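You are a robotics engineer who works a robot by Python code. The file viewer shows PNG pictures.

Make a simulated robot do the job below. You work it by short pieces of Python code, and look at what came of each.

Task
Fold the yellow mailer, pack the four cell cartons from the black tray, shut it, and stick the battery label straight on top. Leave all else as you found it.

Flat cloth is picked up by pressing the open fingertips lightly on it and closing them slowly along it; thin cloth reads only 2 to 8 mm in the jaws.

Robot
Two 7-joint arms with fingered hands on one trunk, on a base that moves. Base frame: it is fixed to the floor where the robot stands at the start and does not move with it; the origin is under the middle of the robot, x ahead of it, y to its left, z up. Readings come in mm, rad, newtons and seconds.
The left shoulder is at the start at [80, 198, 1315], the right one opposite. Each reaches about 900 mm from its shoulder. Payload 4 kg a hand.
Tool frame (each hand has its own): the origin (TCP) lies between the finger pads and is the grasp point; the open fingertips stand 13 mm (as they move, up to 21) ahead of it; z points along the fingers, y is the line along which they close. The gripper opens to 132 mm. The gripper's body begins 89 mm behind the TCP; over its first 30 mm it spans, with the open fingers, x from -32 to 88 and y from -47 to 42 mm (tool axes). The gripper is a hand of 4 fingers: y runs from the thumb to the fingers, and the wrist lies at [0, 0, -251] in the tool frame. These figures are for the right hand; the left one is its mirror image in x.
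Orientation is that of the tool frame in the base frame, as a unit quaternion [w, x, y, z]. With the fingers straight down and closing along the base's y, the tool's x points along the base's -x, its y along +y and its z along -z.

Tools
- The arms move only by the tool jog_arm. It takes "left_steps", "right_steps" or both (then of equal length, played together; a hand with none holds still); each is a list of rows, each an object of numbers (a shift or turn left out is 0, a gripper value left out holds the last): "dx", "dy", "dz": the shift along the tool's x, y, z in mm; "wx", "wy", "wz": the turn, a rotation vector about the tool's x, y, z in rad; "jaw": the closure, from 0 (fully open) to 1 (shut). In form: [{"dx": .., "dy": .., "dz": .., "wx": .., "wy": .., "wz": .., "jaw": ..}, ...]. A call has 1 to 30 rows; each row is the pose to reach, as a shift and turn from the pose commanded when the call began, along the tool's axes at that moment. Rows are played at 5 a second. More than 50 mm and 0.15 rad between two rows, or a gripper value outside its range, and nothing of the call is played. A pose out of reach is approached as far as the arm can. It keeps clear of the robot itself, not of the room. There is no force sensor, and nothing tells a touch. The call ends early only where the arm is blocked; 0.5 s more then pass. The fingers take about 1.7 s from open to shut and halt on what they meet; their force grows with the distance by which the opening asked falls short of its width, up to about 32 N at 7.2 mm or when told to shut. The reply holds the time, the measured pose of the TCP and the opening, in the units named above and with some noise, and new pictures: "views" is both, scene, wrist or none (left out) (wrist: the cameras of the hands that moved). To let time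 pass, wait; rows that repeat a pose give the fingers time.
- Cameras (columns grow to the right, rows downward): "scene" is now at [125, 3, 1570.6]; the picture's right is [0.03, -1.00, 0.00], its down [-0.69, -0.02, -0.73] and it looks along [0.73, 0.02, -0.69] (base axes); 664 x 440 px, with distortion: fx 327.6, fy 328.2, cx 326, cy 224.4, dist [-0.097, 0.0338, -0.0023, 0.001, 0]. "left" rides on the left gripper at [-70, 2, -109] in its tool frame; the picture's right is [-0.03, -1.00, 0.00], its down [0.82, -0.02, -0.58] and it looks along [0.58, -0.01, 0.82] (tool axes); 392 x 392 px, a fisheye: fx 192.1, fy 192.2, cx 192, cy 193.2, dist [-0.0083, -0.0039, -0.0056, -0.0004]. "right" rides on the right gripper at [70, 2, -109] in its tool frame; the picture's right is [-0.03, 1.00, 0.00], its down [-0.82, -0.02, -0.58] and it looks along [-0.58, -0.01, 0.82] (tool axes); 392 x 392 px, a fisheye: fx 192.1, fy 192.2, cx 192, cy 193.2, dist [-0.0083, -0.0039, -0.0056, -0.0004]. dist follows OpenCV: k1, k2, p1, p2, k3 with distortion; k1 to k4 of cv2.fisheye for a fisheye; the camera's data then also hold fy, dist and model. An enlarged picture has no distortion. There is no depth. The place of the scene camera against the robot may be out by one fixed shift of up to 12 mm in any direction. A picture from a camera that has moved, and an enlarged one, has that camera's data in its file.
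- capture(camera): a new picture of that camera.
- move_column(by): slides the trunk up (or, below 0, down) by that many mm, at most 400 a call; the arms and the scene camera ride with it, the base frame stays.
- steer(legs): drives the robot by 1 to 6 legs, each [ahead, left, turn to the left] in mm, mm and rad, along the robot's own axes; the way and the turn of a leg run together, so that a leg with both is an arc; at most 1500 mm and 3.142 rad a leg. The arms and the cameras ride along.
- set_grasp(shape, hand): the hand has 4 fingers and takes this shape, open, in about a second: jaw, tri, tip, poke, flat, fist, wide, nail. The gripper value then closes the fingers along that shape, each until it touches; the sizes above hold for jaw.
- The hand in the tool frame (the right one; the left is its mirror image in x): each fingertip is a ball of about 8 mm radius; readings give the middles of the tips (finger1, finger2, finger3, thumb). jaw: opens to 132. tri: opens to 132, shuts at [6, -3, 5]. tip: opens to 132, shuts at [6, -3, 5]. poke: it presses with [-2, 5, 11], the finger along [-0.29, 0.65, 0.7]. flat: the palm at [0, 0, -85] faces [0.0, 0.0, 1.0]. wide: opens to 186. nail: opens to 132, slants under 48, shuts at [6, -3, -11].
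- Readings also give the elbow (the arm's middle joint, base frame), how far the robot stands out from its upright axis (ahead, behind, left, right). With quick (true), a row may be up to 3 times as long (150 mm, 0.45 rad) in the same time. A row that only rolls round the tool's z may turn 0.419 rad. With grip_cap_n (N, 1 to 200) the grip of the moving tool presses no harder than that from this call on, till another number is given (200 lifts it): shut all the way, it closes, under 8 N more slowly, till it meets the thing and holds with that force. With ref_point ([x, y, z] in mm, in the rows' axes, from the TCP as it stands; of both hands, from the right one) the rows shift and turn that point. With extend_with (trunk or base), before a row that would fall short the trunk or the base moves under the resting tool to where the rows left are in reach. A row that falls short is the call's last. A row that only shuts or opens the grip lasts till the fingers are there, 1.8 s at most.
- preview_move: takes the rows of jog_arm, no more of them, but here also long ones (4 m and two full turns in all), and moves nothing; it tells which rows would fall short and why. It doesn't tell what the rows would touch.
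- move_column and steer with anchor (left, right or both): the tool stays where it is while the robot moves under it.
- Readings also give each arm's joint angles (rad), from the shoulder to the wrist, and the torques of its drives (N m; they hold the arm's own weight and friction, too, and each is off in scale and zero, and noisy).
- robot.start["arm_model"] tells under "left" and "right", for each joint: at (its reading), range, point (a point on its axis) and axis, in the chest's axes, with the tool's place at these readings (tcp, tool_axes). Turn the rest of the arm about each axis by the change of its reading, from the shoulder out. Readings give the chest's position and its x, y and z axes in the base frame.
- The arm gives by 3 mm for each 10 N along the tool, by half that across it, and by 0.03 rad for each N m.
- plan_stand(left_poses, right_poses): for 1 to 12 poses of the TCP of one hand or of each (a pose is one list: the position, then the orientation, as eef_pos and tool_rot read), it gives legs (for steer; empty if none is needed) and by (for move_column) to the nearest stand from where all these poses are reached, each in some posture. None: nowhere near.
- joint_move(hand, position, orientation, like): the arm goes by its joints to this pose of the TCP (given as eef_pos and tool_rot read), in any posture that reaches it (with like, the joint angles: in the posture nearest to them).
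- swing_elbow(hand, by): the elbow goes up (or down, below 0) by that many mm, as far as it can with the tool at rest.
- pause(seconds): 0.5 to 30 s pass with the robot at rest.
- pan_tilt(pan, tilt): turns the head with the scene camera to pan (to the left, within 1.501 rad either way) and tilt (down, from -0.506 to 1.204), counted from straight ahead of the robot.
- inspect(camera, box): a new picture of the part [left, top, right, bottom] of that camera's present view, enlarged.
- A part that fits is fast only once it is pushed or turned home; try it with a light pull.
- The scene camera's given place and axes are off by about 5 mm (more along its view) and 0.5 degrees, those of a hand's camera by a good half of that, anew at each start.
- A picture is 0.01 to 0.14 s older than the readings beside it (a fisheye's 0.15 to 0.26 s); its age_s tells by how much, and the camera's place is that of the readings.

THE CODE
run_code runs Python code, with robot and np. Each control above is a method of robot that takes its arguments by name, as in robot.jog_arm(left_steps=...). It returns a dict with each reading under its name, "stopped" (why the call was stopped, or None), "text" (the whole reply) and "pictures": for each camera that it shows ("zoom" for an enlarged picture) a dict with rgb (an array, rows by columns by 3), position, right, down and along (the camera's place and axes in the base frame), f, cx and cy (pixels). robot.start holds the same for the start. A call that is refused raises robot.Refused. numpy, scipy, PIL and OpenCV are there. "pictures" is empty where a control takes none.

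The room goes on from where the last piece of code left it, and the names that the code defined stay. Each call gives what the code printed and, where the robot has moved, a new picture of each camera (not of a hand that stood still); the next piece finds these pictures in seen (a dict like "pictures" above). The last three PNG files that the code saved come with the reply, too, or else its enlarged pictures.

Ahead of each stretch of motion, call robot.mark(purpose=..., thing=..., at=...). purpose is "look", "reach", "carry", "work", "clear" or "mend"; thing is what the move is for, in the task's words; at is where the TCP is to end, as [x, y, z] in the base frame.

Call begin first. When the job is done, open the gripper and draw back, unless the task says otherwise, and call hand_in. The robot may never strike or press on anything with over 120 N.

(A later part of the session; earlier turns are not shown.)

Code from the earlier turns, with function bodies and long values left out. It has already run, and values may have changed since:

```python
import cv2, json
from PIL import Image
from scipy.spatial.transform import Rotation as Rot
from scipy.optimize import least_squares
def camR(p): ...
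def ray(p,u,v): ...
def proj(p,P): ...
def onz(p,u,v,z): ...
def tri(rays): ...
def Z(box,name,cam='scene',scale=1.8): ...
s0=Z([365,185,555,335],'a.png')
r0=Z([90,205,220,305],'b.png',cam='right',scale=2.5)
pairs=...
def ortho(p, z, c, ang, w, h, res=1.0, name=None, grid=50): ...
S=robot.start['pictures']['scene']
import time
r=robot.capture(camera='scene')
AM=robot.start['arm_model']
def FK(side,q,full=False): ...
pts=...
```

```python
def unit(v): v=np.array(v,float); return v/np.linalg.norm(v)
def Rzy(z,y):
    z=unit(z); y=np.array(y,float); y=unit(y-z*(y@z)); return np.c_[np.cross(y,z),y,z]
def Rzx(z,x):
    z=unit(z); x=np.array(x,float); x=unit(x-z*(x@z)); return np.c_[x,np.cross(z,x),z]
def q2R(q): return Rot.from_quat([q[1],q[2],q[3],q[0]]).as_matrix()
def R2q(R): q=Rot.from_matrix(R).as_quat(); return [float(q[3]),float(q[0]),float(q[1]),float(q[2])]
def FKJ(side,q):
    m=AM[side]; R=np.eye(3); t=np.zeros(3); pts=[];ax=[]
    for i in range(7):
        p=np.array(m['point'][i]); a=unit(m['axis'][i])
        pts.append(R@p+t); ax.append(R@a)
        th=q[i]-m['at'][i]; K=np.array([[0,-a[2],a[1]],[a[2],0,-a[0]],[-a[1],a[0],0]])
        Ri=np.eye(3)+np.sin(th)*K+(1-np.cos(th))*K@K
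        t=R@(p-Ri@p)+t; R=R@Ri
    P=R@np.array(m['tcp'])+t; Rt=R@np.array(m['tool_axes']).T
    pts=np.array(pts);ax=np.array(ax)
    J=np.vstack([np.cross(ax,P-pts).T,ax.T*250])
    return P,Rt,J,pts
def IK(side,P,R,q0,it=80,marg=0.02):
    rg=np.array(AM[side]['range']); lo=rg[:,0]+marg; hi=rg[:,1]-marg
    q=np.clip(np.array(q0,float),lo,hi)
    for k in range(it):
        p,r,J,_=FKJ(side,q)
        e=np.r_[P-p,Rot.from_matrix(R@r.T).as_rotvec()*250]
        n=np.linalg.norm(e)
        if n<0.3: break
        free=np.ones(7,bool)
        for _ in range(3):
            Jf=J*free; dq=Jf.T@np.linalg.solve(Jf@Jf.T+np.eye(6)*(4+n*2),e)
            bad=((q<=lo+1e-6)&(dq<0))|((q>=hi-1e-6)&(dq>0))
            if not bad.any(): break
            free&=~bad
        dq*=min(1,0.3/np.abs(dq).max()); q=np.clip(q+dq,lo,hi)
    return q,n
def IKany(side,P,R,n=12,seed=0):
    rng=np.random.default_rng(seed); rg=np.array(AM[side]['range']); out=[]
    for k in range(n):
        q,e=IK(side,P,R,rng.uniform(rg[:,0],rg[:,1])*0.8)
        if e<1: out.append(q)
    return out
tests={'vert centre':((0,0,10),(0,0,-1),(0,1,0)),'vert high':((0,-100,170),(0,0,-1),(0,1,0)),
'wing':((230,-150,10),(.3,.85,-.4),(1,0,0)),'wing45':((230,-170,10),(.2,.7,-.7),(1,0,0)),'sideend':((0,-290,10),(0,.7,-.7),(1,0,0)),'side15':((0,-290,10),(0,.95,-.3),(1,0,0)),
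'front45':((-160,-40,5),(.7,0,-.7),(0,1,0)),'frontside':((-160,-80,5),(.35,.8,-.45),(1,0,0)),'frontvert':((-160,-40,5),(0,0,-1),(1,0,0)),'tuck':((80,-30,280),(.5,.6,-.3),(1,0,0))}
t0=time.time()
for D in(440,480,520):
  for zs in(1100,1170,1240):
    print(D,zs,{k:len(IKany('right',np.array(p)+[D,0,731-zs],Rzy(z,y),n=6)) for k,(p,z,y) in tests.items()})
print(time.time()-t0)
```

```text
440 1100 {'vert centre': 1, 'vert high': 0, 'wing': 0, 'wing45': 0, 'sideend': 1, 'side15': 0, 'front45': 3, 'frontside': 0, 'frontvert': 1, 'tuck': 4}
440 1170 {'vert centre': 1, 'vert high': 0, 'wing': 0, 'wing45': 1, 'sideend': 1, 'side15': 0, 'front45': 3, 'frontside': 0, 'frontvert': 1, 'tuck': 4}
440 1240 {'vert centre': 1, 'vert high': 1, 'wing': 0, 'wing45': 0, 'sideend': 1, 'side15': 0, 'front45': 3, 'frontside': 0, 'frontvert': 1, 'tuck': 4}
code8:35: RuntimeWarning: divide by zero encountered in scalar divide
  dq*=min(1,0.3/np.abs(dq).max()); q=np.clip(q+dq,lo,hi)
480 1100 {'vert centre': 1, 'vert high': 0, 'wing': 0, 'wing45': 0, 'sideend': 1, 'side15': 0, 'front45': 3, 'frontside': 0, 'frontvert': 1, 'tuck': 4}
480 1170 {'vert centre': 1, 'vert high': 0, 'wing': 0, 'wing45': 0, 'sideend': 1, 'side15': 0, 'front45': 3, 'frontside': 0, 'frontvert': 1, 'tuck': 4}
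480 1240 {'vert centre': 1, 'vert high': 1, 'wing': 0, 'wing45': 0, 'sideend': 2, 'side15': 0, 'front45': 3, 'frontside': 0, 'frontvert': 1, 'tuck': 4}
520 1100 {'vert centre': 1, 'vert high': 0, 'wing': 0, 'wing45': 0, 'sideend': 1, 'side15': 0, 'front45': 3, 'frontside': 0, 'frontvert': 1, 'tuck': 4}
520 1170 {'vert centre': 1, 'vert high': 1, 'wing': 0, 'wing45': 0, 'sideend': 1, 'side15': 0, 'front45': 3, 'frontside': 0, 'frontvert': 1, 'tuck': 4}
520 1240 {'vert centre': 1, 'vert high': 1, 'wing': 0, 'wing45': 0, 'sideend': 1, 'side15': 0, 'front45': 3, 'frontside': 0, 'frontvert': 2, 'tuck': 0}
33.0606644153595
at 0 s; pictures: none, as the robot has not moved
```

```python
def leg_to(cur,tgt):
    dth=tgt[2]-cur[2]; d=np.array(tgt[:2])-np.array(cur[:2]); a=-(cur[2]+dth/2)
    l=np.array([[np.cos(a),-np.sin(a)],[np.sin(a),np.cos(a)]])@d/np.sinc(dth/2/np.pi)
    return [float(l[0]),float(l[1]),float(dth)]
th=np.radians(18.1); D=465
tgt=[802-D*np.cos(th),-431-D*np.sin(th),th]
leg=leg_to(robot.start['robot x, y, heading'],tgt); print(tgt,leg)
robot.mark(purpose='reach',thing='yellow mailer',at=[743,-636,973])
r=robot.steer(legs=[leg]); print(r['text'])
r=robot.pan_tilt(pan=0.0,tilt=1.1); print(r['text']); last=r
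```

```text
[np.float64(360.0101847930806), np.float64(-575.4645397782904), np.float64(0.3159045946109737)] [269.2649711214955, -628.1728582049386, 0.3169045946109737]
time_s: 4.0
left_eef_pos: [522.4, -124.1, 911.9]
left_tool_rot: [0.001, -0.157, 0.988, -0.002]
left_gripper_width: 131.7
left_shape: jaw
left_fingertips: [[-18.2, 74.7, 5.0], [17.4, 73.8, 4.3], [18.0, -73.9, 4.9], [-18.4, -74.6, 4.9]]
left_joint angles: [0.74, -0.693, 1.183, 1.559, 1.883, 2.82, 2.714]
left_joint torques: [0.15, 5.31, 14.66, 5.49, 0.03, 0.14, 0.0]
left_elbow: [380.4, -376.1, 1058.5]
right_eef_pos: [746.6, -650.3, 972.5]
right_tool_rot: [0.0, -0.157, 0.988, -0.001]
right_gripper_width: 131.5
right_shape: jaw
right_fingertips: [[17.4, 73.3, 4.8], [-18.3, 73.7, 5.0], [-17.9, -73.1, 4.8], [18.1, -73.0, 4.8]]
right_joint angles: [-0.079, -1.04, 1.639, 1.461, 1.847, 2.861, 0.354]
right_joint torques: [0.08, 3.8, 8.24, 5.1, -0.14, -0.19, 0.14]
right_elbow: [482.4, -760.7, 1110.9]
trunk travel left (down, up): [-724.0, 116.0]
robot x, y, heading: [364.3, -589.5, 0.32]
stands out: [402.0, 275.0, 479.0, 275.0]
chest position: [363.6, -589.1, 1314.6]
chest axes: [[0.9504, 0.311, -0.0001], [-0.311, 0.9504, -0.0015], [-0.0004, 0.0015, 1.0]]
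head pan, tilt: [0.026, 0.756]
time_s: 5.3
left_eef_pos: [523.4, -124.4, 912.1]
left_tool_rot: [0.0, -0.157, 0.988, -0.001]
left_gripper_width: 131.7
left_shape: jaw
left_fingertips: [[-18.2, 74.7, 5.0], [17.4, 73.8, 4.3], [18.0, -73.9, 4.9], [-18.4, -74.6, 4.9]]
left_joint angles: [0.74, -0.693, 1.183, 1.559, 1.883, 2.82, 2.714]
left_joint torques: [0.04, 5.05, 14.72, 5.53, -0.02, 0.02, 0.0]
left_elbow: [380.4, -376.1, 1058.5]
right_eef_pos: [747.2, -650.7, 971.3]
right_tool_rot: [-0.001, -0.157, 0.988, -0.001]
right_gripper_width: 131.5
right_shape: jaw
right_fingertips: [[17.4, 73.3, 4.8], [-18.3, 73.7, 5.0], [-17.9, -73.1, 4.8], [18.1, -73.0, 4.8]]
right_joint angles: [-0.079, -1.04, 1.639, 1.461, 1.847, 2.861, 0.354]
right_joint torques: [0.54, 3.45, 8.33, 5.14, -0.11, -0.11, 0.12]
right_elbow: [482.4, -760.7, 1110.9]
trunk travel left (down, up): [-724.0, 116.0]
robot x, y, heading: [364.4, -589.6, 0.32]
stands out: [403.0, 275.0, 478.0, 275.0]
chest position: [365.0, -590.4, 1314.4]
chest axes: [[0.9504, 0.311, -0.0007], [-0.311, 0.9504, -0.0004], [0.0005, 0.0006, 1.0]]
head pan, tilt: [-0.002, 1.1]
at 5 s; pictures: scene, right, left
```

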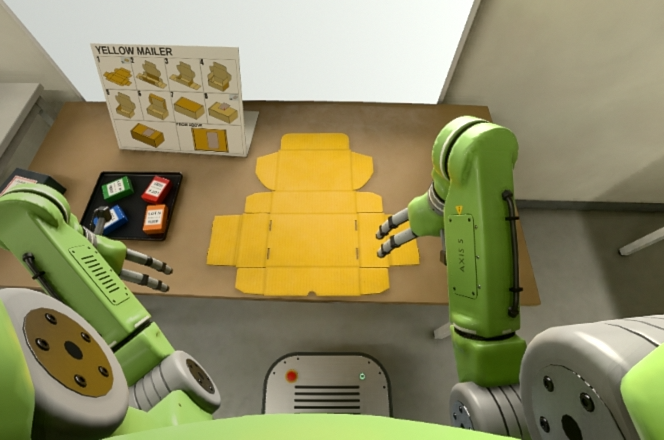

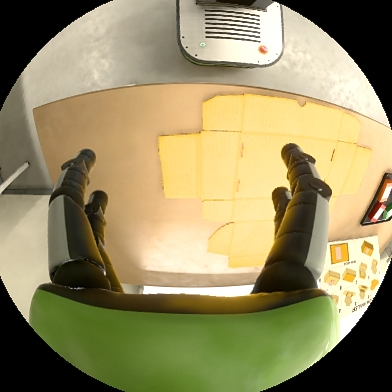

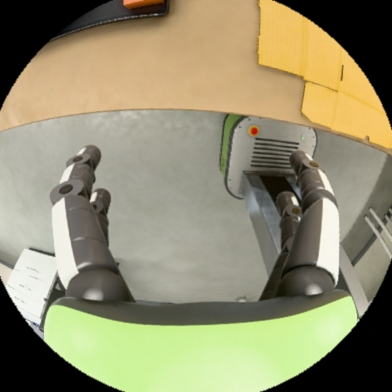

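```python
s1=Z([198,125,428,305],'a.png',scale=2.2)
r1=Z([150,85,270,205],'b.png',cam='right',scale=2.5)
l1=Z([250,10,385,145],'c.png',cam='left',scale=2.5)
S1=seen['scene']; R1=seen['right']; L1=seen['left']
for p in (s1,r1,l1): print(p['position'],p['f'],p['rgb'].shape)
```

```text
[ 460.6 -559.  1542.1] 1727.8132530120479 (970, 1460, 3)
[ 680.4 -670.7 1080.6] 1315.0 (980, 980, 3)
[ 587.9 -102.4 1019.8] 521.5 (980, 980, 3)
at 5 s; pictures: a.png, b.png, c.png
```

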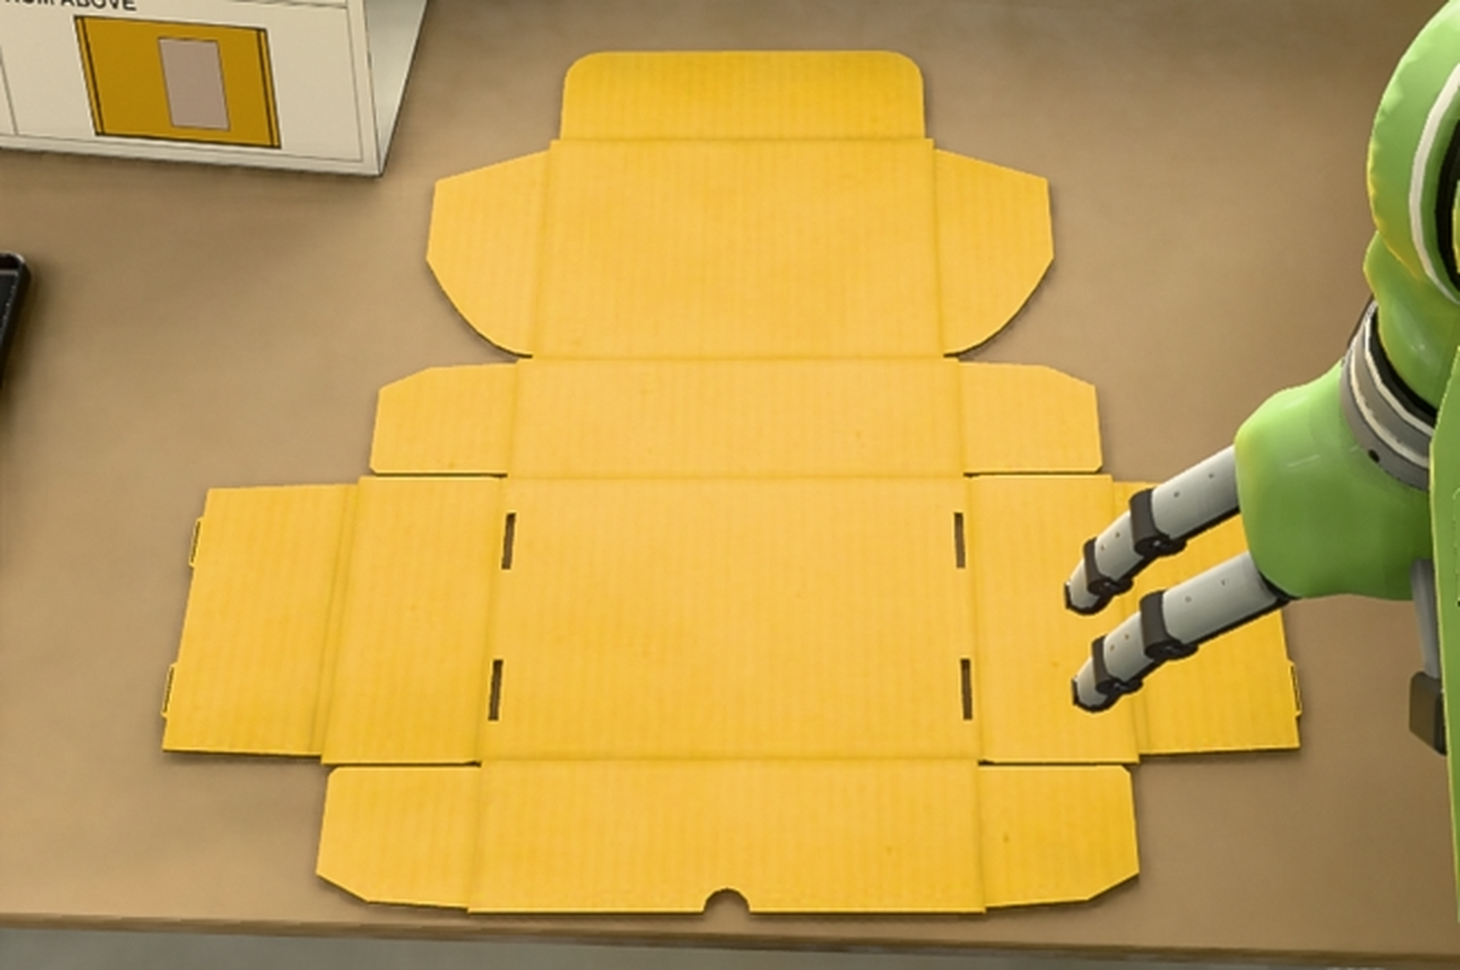

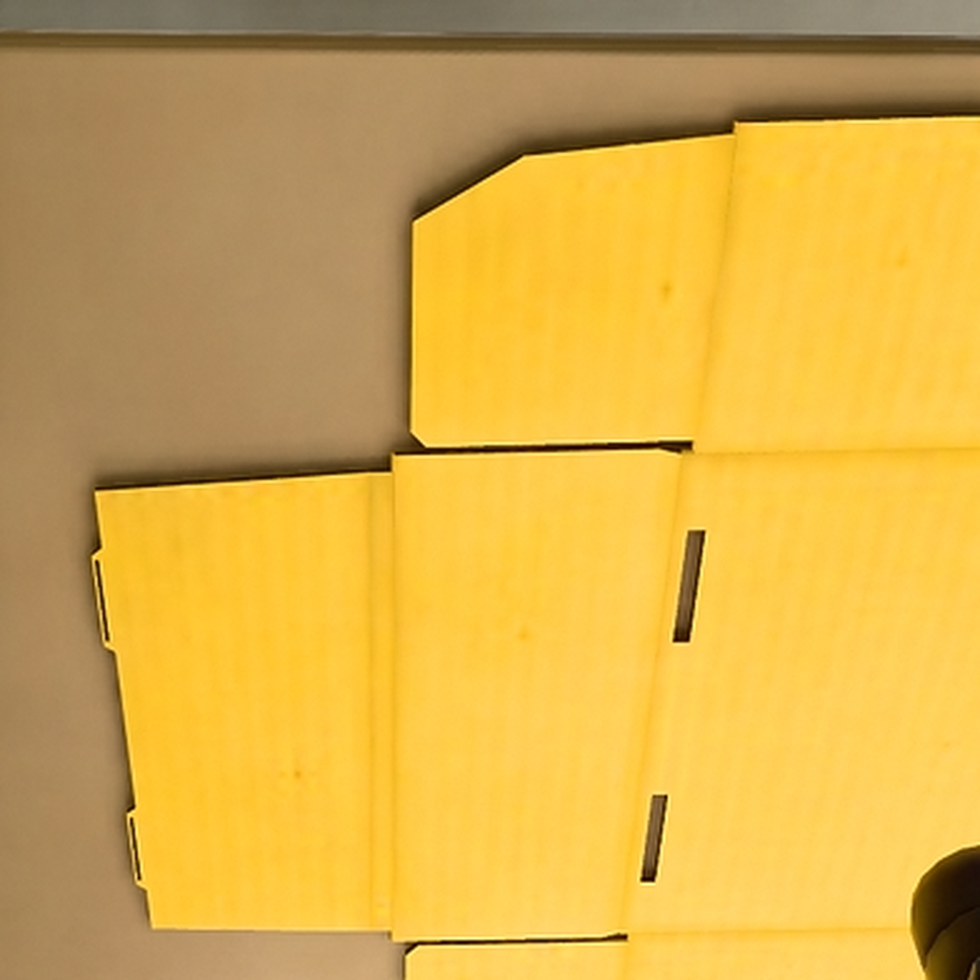

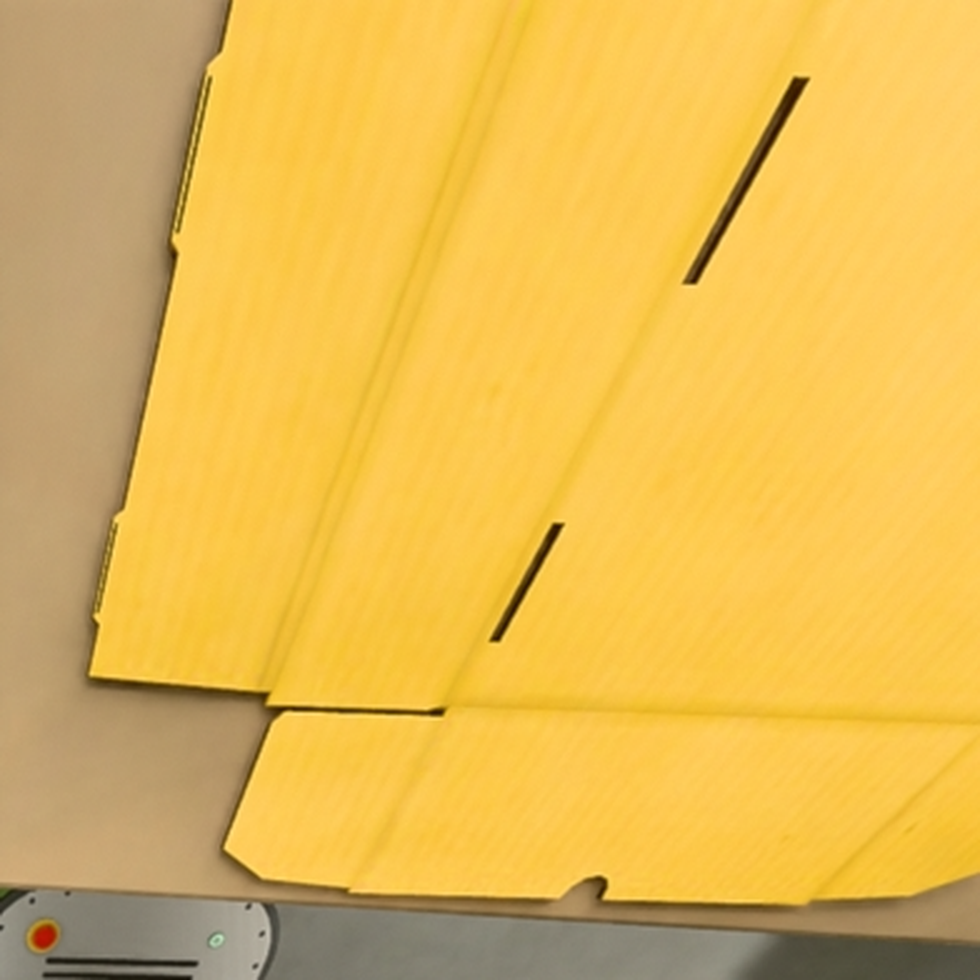

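```python
obs1={'sLBf':(511,513),'sLBn':(507,569),'sLFf':(498,660),'sLFn':(493,719),'sRBf':(958,513),'sRBn':(961,568),'sRFf':(965,659),'sRFn':(967,719),
'LiF':(163,749),'LiB':(208,489),'RiF':(1299,747),'fwL':(468,910),'fwR':(985,911),'eFLo':(317,873),'eFLc':(366,899),'eFRo':(1139,872),'eFRc':(1090,898),
'LoF':(322,763),'RoF':(1139,762),'LoB':(360,477),'RoB':(1112,476),'eBLo':(378,388),'eBLc':(423,369),'eBRo':(1094,386),'eBRc':(1048,367),
'wLa':(436,181),'wLb':(426,259),'wRa':(1047,179),'wRb':(1054,257),'lidL':(551,140),'lidR':(933,139),'bwL':(517,360),'bwR':(958,359)}
obsr1={'sRFn':(697,531),'sRFf':(681,642),'sRBn':(659,795),'sRBf':(648,882),'RiF':(95,491),'fwR':(734,123),'eFRo':(413,221),'eFRc':(524,156),'RoF':(392,455),'RoB':(391,939)}
obsl1={'sLBf':(801,78),'sLBn':(690,284),'sLFf':(558,523),'sLFn':(495,641),'LiF':(89,676),'fwL':(348,891),'fwR':(808,904),'eFLo':(223,847),'eFLc':(262,878),'LoF':(267,705)}
for k in obs1:
    rs=[ray(s1,*obs1[k])]+[ray(p,*o[k]) for p,o in((r1,obsr1),(l1,obsl1)) if k in o]
    if len(rs)>1: print(k,*tri(rs))
r1b=Z([185,190,275,280],'a.png',cam='right',scale=2.5)
r1c=Z([265,85,385,205],'b.png',cam='right',scale=2.5)
```

```text
sLBf [ 808.1 -287.2  748.9] [0.5, 0.5]
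sLBn [ 778.2 -297.3  748.6] [0.1, 0.1]
sLFf [ 731.3 -311.9  748.1] [0.7, 0.7]
sLFn [ 701.7 -321.6  748.2] [0.8, 0.8]
sRBf [ 883.6 -506.   735.7] [3.5, 3.5]
sRBn [ 852.4 -516.6  737.1] [3.5, 3.5]
sRFf [ 802.9 -533.   740.7] [3.2, 3.2]
sRFn [ 772.  -543.   742.2] [3.1, 3.1]
LiF [ 637.8 -178.   753.2] [1.9, 1.9]
RiF [ 789.6 -693.3  787.7] [2.2, 2.2]
fwL [ 612.7 -346.6  745.5] [2.1, 2.1]
fwR [ 685.6 -576.1  741.2] [0.6, 3.8, 3.4]
eFLo [ 606.9 -273.1  748. ] [2.6, 2.6]
eFLc [ 602.6 -300.2  748.1] [2.4, 2.4]
eFRo [ 720.6 -639.7  755.7] [1.6, 1.6]
eFRc [ 701.6 -620.8  756.1] [1.5, 1.5]
LoF [ 655.6 -252.4  749.6] [1.5, 1.5]
RoF [ 772.5 -627.7  754.1] [2.6, 2.6]
RoB [ 933.3 -577.   730.3] [3.9, 3.9]
at 5 s; pictures: a.png, b.png
```

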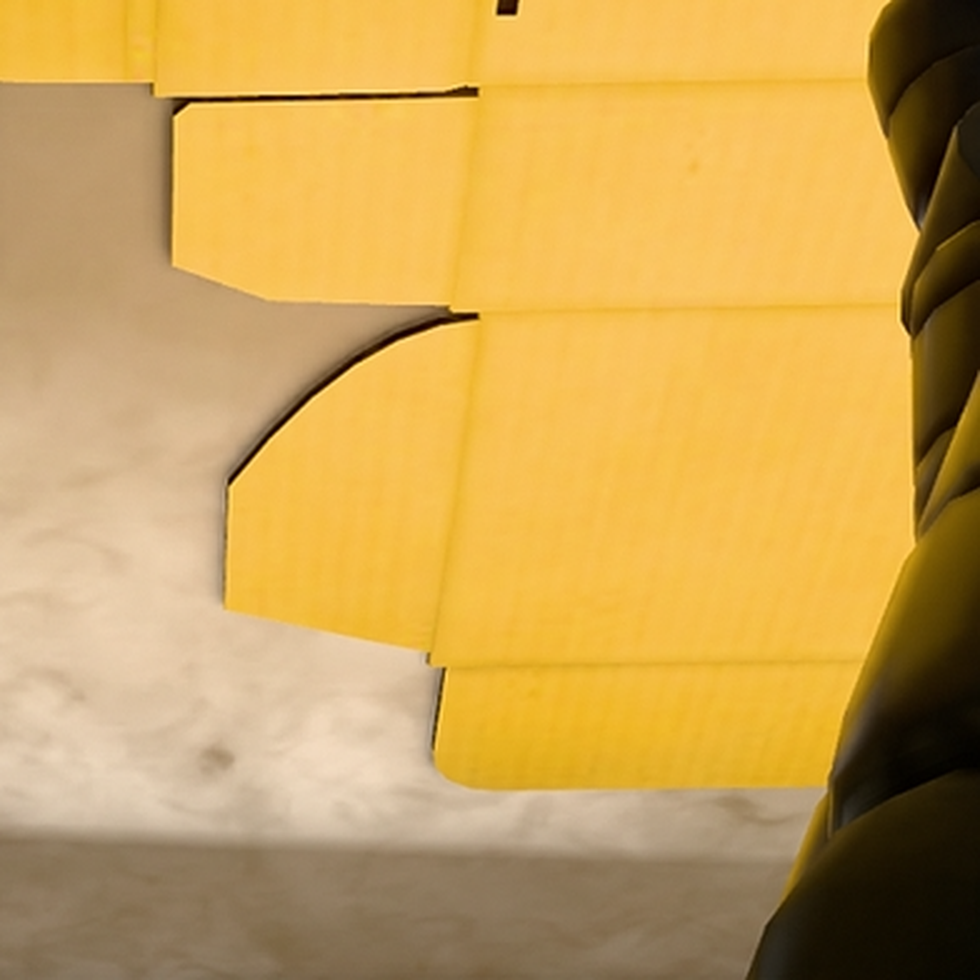

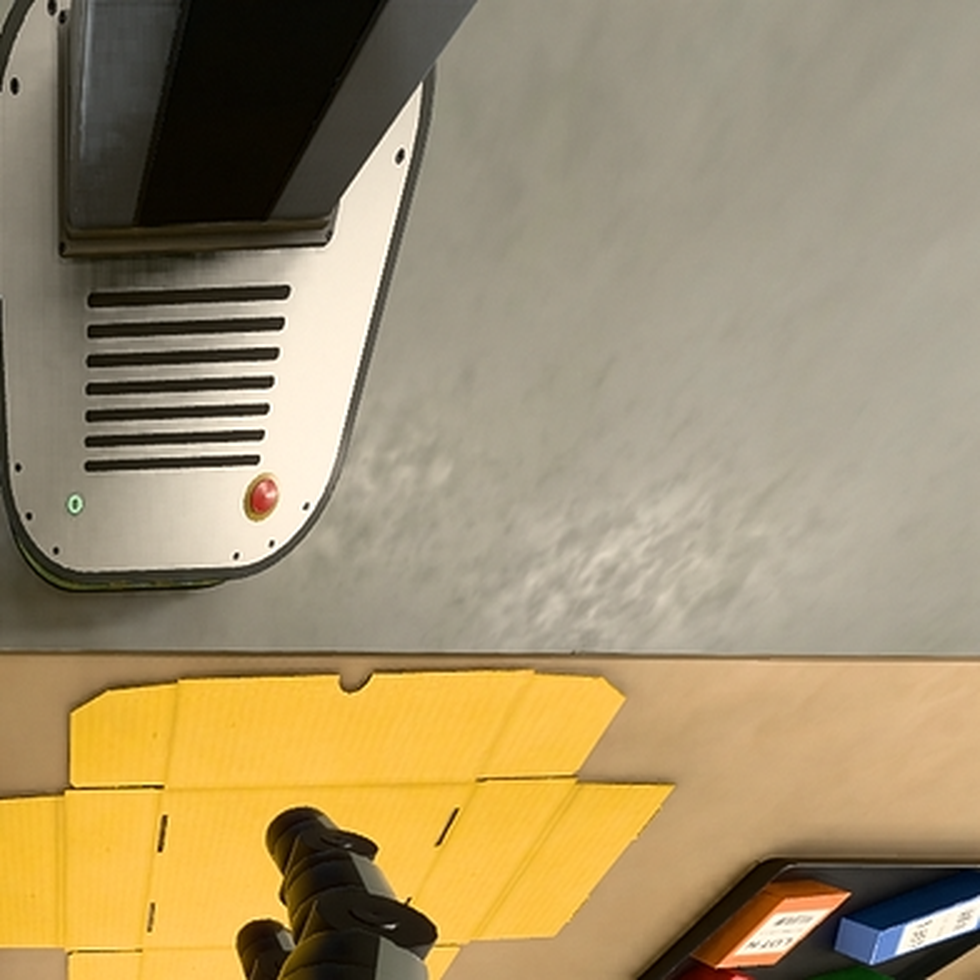

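```python
def tips(r,side):
    return np.array(r[side+'_eef_pos'])+np.array(r[side+'_fingertips'])@q2R(r[side+'_tool_rot']).T
def draw_balls(p,P,rad=8,col=(255,0,0),im=None):
    im=p['rgb'].copy() if im is None else im
    for X in P:
        d=unit(X-p['position']); a=unit(np.cross(d,[.3,.2,1])); b=np.cross(d,a)
        c=proj(p,[X+rad*(a*np.cos(t)+b*np.sin(t)) for t in np.linspace(0,6.29,30)])
        if np.abs(c).max()<1e4: cv2.polylines(im,[np.round(c*8).astype(np.int32)],True,col,1,cv2.LINE_AA,3)
    return im
ft_r=Z([362,208,422,268],None,scale=1.1); ft_l=Z([125,245,185,305],None,scale=1.1)
Image.fromarray(np.hstack([draw_balls(ft_l,tips(last,'left')),draw_balls(ft_r,tips(last,'right'))])).save('a.png')
hc={}
for s,n in(('right','b.png'),('left','c.png')):
    a=Z([55,135,135,215],None,cam=s,scale=1.7); b=Z([255,135,335,215],None,cam=s,scale=1.7); hc[s]=(a,b)
    Image.fromarray(np.hstack([draw_balls(a,tips(last,s)),draw_balls(b,tips(last,s))])).save(n)
    print(proj(a,tips(last,s)),proj(b,tips(last,s)),a['rgb'].shape)
print(proj(ft_l,tips(last,'left')),proj(ft_r,tips(last,'right')),ft_l['rgb'].shape)
```

```text
[[1659.4  250.6]
 [1573.5  505.2]
 [ 451.4  524. ]
 [ 352.3  272.3]] [[ 267.4  257.1]
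 [ 185.2  500.6]
 [-888.2  518.6]
 [-983.1  277.8]] (666, 666, 3)
[[ 312.8  229.3]
 [ 410.9  495.9]
 [1561.6  523.7]
 [1673.3  264.6]] [[-1020.9   236.7]
 [ -927.    491.7]
 [  173.8   518.3]
 [  280.7   270.5]] (666, 666, 3)
[[-56.8 209.3]
 [-99.4 341.3]
 [475.7 344.1]
 [509.4 208.2]] [[269.3 381.3]
 [256.4 243.3]
 [866.2 244.1]
 [893.2 383.8]] (485, 730, 3)
at 5 s; pictures: a.png, b.png, c.png
```

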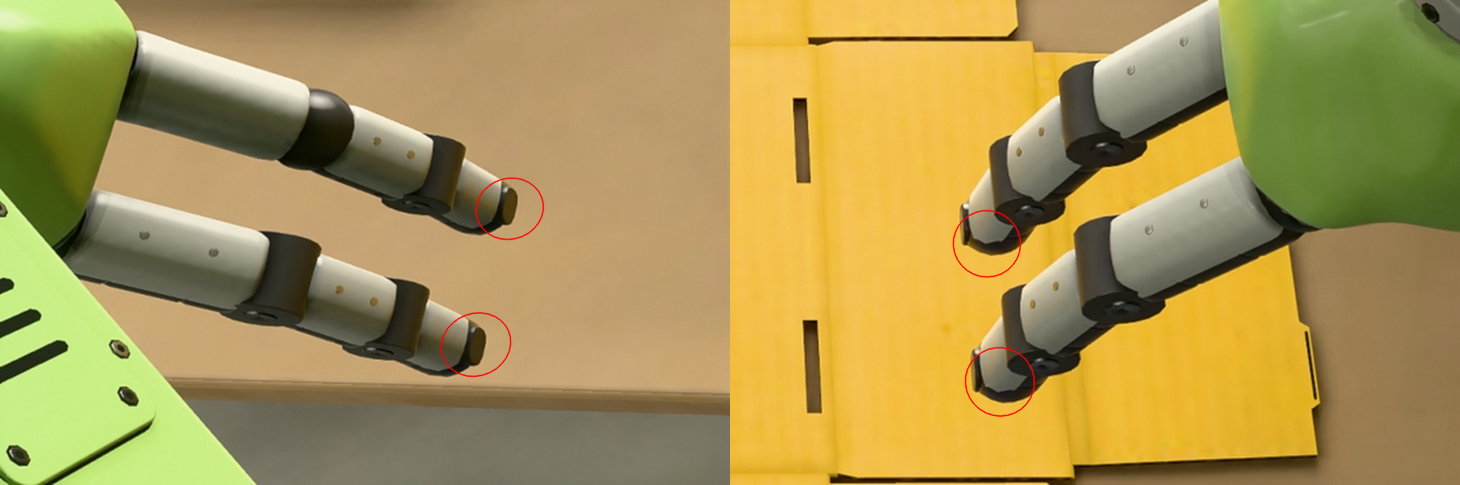

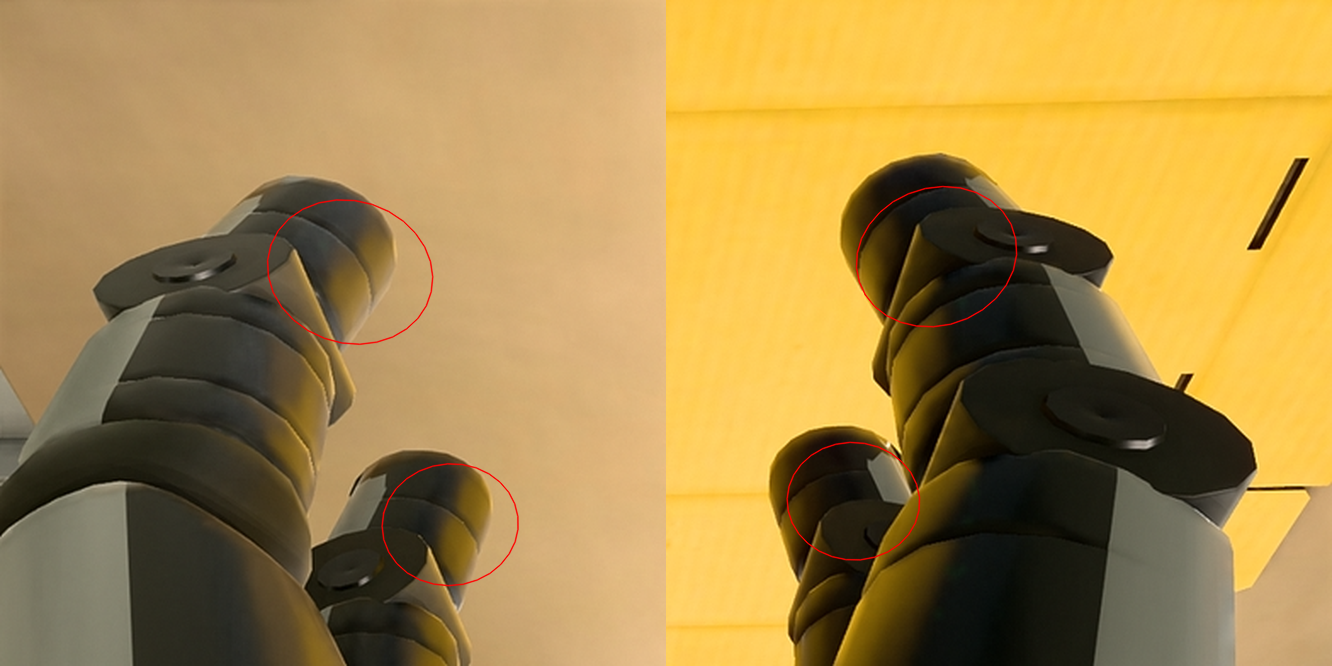

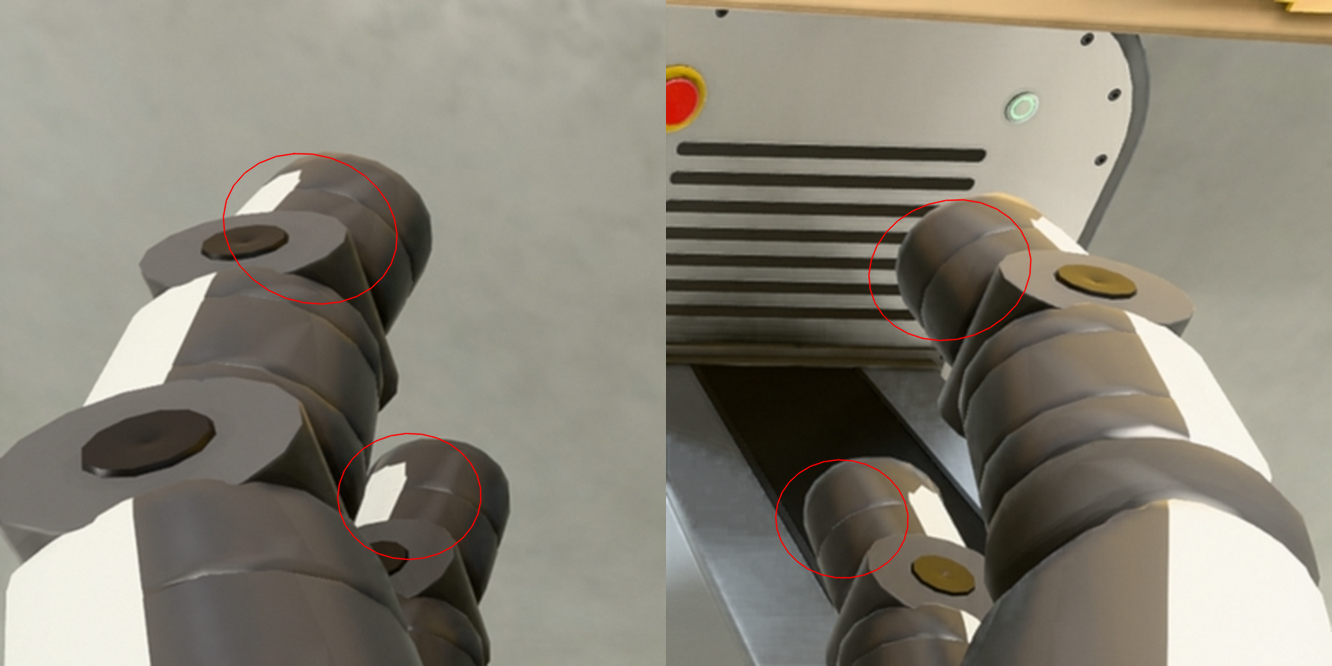

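```python
obs0={'LiF':(243,648),'LiB':(144,456),'wLa':(164,214),'eBLo':(224,357),'sLBf':(386,416),'sLBn':(409,453),'eFLo':(432,707),'RiB':(881,274),'RiF':(1040,431),'lidL':(228,170),'lidR':(492,113),'wRa':(587,121),'wLb':(193,264),'sRBf':(697,338),'sRBn':(726,372),'sRFf':(778,431),'sRFn':(812,468),'eFRo':(1006,540),'eFRc':(988,567),'eBRo':(724,239),'LoF':(373,625),'RoF':(944,468),'LoB':(254,418),'RoB':(778,291)}
obsr0={'LiF':(794,254),'LiB':(888,440),'wLa':(828,662),'wLb':(797,618),'eBLo':(774,537),'sLBf':(585,490),'sLBn':(558,457),'sLFf':(511,396),'sLFn':(479,357),'eFLo':(556,202),'eFLc':(488,194),'fwL':(380,215),'LoF':(622,284)}
obsr1['RiB']=(151,928)
obsr1b={'RoB':(153,97),'eBRo':(172,265),'eBRc':(269,299),'bwR':(451,311),'wRb':(229,486),'wRa':(225,608),'lidR':(429,665)}
obsr1c={'fwR':(177,680),'fwL':(532,671),'eFLo':(626,699),'eFLc':(602,678),'LiF':(674,785),'eFRo':(71,714),'sLFn':(457,809),'sLFf':(438,845)}
def nomtips(r,side):
    t=np.array(r[side+'_fingertips']); t=np.c_[np.sign(t[:,0])*18,np.sign(t[:,1])*74,np.full(4,5)]
    return np.array(r[side+'_eef_pos'])+t@q2R(r[side+'_tool_rot']).T
TL,TR=nomtips(last,'left'),nomtips(last,'right')
def hc_tip(side,i):  # tip in the frame of the camera's nominal mount
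    t=np.array(last[side+'_fingertips'][i]); t=np.array([np.sign(t[0])*18,np.sign(t[1])*74,5.])
    return np.array(last[side+'_eef_pos'])+q2R(last[side+'_tool_rot'])@t
VIEWS=[(s0,'scene',0,obs0),(r0,'right',0,obsr0),(s1,'scene',1,obs1),(r1,'right',1,obsr1),(r1b,'right',1,obsr1b),(r1c,'right',1,obsr1c),(l1,'left',1,obsl1)]
KNOWN=[(ft_l,'scene',TL[3],(484,203),4),(ft_l,'scene',TL[2],(451,344),4),(ft_r,'scene',TR[1],(265,223),4),(ft_r,'scene',TR[0],(278,370),4),
(hc['right'][0],'right',TR[3],(317,248),7),(hc['right'][0],'right',TR[2],(425,511),6),(hc['right'][1],'right',TR[0],(251,225),7),(hc['right'][1],'right',TR[1],(166,485),6),
(hc['left'][0],'left',TL[0],(348,228),7),(hc['left'][0],'left',TL[1],(440,501),6),(hc['left'][1],'left',TL[3],(308,265),7),(hc['left'][1],'left',TL[2],(202,515),6)]
def Rz(a): return Rot.from_rotvec([0,0,a]).as_matrix()
def corr(p,e,shift=None,head=0,extra=None):
    R=camR(p); U,_,V=np.linalg.svd(R); R=U@V
    q=dict(p); pos=p['position']+R.T@e[:3]; R=Rot.from_rotvec(e[3:6]).as_matrix()@R
    if shift is not None: pos=pos+Rz(head)@shift
    if extra is not None: pos=pos+extra[:3]; R=R@Rot.from_rotvec(extra[3:6]).as_matrix().T
    q['position']=pos; q['right'],q['down'],q['along']=R; return q
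names=sorted({k for v in VIEWS for k in v[3]})
X0=np.array([onz(s1,*obs1[k],740) if k in obs1 else onz(s0,*obs0[k],740) for k in names])
sig=np.r_[[4,4,7],[.007]*3,[2.5]*3,[.004]*3,[2.5]*3,[.004]*3,[6]*3,[2,2,.5,.0007,.0007,.002],np.tile([.5,.5,.5,.001,.001,.001],len(VIEWS))]
ci={'scene':0,'right':6,'left':12}
def cview(x,p,c,st,iv=None):
    ex=np.zeros(6)
    if st==0: ex=ex+x[21:27]
    if iv is not None: ex=ex+x[27+6*iv:33+6*iv]
    return corr(p,x[ci[c]:ci[c]+6],x[18:21] if c=='scene' else None,[0,.3163][st],ex)
def resid(y):
    x=y[:len(sig)]*sig; X=y[len(sig):].reshape(-1,3); out=[y[:len(sig)]]
    for iv,(p,c,st,o) in enumerate(VIEWS):
        q=cview(x,p,c,st,iv); out.append(((proj(q,X[[names.index(k) for k in o]])-np.array(list(o.values())))/1.2).ravel())
    for p,c,P,uv,s in KNOWN: out.append((proj(cview(x,p,c,1),P)[0]-uv)/s)
    zs=X[[i for i,k in enumerate(names) if k[0]=='s'],2]; out.append((zs-zs.mean())/.3)
    return np.concatenate(out)
sol=least_squares(resid,np.r_[np.zeros(len(sig)),X0.ravel()],loss='soft_l1',f_scale=2)
x=sol.x[:len(sig)]*sig; XB=dict(zip(names,sol.x[len(sig):].reshape(-1,3))); CAL=x[:21].copy()
print(sol.cost,len(sol.fun)-len(sol.x)); print(sol.x[:27])
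cov=np.linalg.inv(sol.jac.T@sol.jac); sd=np.sqrt(np.diag(cov))[len(sig):].reshape(-1,3)
sl=[XB[k] for k in names if k[0]=='s']; C0=np.mean(sl,0)
ux=unit(np.r_[(sum(XB[k] for k in names if k[:2]=='sR')-sum(XB[k] for k in names if k[:2]=='sL'))[:2],0]); vx=np.cross([0,0,1],ux)
print(C0,np.degrees(np.arctan2(vx[1],vx[0])))
for i,k in enumerate(names): print(k,np.c_[ux,vx,[0,0,1]].T@(XB[k]-C0),sd[i])
```

```text
37.54458375735227 142
[ 0.1  0.7  2.1  0.1  0.3 -0.4  1.   0.7  0.1  0.8 -0.2 -0.6 -1.3 -0.   0.3  0.8  0.5 -0.8 -0.  -0.1 -0.4  0.2  0.  -0.   0.1 -0.4  0.6]
code13:44: RuntimeWarning: invalid value encountered in sqrt
  cov=np.linalg.inv(sol.jac.T@sol.jac); sd=np.sqrt(np.diag(cov))[len(sig):].reshape(-1,3)
[ 789.4 -414.4  743.5] 18.05329650315645
LiB [-271.6   71.    -1.8] [1.2 0.9 1.6]
LiF [-271.4  -70.3   -0.4] [0.7 0.7 1.3]
LoB [-194.1   77.9   -0.5] [1.2 0.9 1.9]
LoF [-194.8  -77.5   -0.7] [0.7 0.7 1.2]
RiB [272.   70.9  -0.3] [1.4 0.9 1.8]
RiF [271.8 -70.7  -0.6] [1.  0.8 1.9]
RoB [194.8  77.9  -1. ] [1.1 0.7 1.6]
RoF [194.8 -77.5  -2. ] [0.8 0.7 1.5]
bwL [-152.5  260.4 -174.3] [nan nan nan]
bwR [118.1 148.5   0.1] [1.7 1.  2.2]
eBLc [-171.8  152.7  -15.3] [6.8e+07 5.8e+07 1.3e+08]
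eBLo [-190.3  131.1   -0.9] [1.3 0.9 1.7]
eBRc [165.3 142.1   1.3] [1.9 1.  2.4]
eBRo [190.  130.7   0.2] [1.3 0.8 1.7]
eFLc [-165.8 -143.7   -0.7] [0.7 0.7 1.1]
eFLo [-190.  -131.2   -0.5] [0.7 0.7 1.1]
eFRc [ 165.4 -144.3    0.5] [0.7 0.7 1.4]
eFRo [ 190.1 -131.5   -0.7] [0.8 0.7 1.5]
fwL [-118.4 -148.5   -1.8] [0.7 0.7 1.1]
fwR [ 118.3 -149.3   -2.2] [0.7 0.7 1.5]
lidL [-109.7  298.9   -1.8] [1.8 1.1 2.3]
lidR [110.1 299.3  -1.4] [1.6 1.  1.8]
sLBf [-114.2   56.2   -0. ] [0.9 0.7 1.1]
sLBn [-114.3   24.6    0. ] [0.8 0.7 1.1]
sLFf [-114.7  -24.8   -0. ] [0.7 0.7 1.1]
sLFn [-114.5  -56.     0. ] [0.7 0.7 1.1]
sRBf [114.4  56.2   0. ] [0.9 0.7 1.1]
sRBn [114.5  24.9  -0.1] [0.9 0.7 1.1]
sRFf [114.5 -24.8  -0. ] [0.8 0.7 1.1]
sRFn [114.4 -56.3   0. ] [0.8 0.7 1.1]
wLa [-173.4  269.7   -1.9] [1.6 1.  1.9]
wLb [-173.6  216.2   -2.2] [1.4 0.9 1.8]
wRa [173.3 269.7  -1. ] [1.6 0.9 1.8]
wRb [173.6 214.7  -0.2] [2.2 1.  2.4]
at 5 s; pictures: none, as the robot has not moved
```

```python
HEAD=0.3163
def cal(p,c): return corr(p,CAL[ci[c]:ci[c]+6],CAL[18:21] if c=='scene' else None,HEAD)
def ZC(box,name,cam='scene',scale=1.8): return cal(Z(box,name,cam,scale),cam)
ANG=np.arctan2(vx[1],vx[0]); MR=np.c_[ux,vx,[0,0,1]]; MC=np.array([C0[0],C0[1],743.0])
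def W(p): return MC+np.array(p,float)@MR.T
def Wi(P): return (np.array(P,float)-MC)@MR
im=ortho(cal(s1,'scene'),743,W((0,100,0)),ANG,640,620,0.5,'a.png',50)
pr=cal(r1,'right')
for n,uv in {'outer crease':(678,456),'oc2':(625,933),'fw crease':(700,451),'ear crease':(693,441),'strip1':(392,700),'strip2':(372,700),'tab':(92,556),'tab2':(104,646),'slotw1':(689,531),'slotw2':(705,531),'earbot':(427,446),'table edge':(500,36),'te2':(950,39),'te3':(20,33)}.items(): print(n,Wi(onz(pr,*uv,743)))
ps=cal(s1,'scene')
for n,uv in {'tuckL':(567,75),'tuck tip':(740,51),'tuck root':(561,138),'wing root':(550,150),'wing low':(530,355),'edgeL':(100,922),'edgeR':(1300,948),'card':(380,176),'card2':(425,10),'notch':(727,888),'notchL':(704,910)}.items(): print(n,Wi(onz(ps,*uv,742)))
```

```text
outer crease [121.6 -76.2   0. ]
oc2 [119.2  76.4   0. ]
fw crease [116.2 -77.3   0. ]
ear crease [118.3 -79.9   0. ]
strip1 [194.5  -8.8   0. ]
strip2 [200.2  -9.    0. ]
tab [274.6 -53.4   0. ]
tab2 [274.7 -27.5   0. ]
slotw1 [116.2 -56.4   0. ]
slotw2 [112.  -56.3   0. ]
earbot [185.8 -80.3   0. ]
table edge [ 171.5 -167.3    0. ]
te2 [  74.3 -164.4    0. ]
te3 [ 274.9 -170.3    0. ]
tuckL [-103.3  347.1   -1. ]
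tuck tip [ -1.8 365.1  -1. ]
tuck root [-103.9  300.1   -1. ]
wing root [-109.6  291.4   -1. ]
wing low [-111.3  152.2   -1. ]
edgeL [-286.5 -154.    -1. ]
edgeR [ 260.2 -166.8   -1. ]
card [-205.2  273.    -1. ]
card2 [-191.8  398.1   -1. ]
notch [  -0.  -138.7   -1. ]
notchL [ -10.4 -149.    -1. ]
at 5 s; pictures: a.png
```

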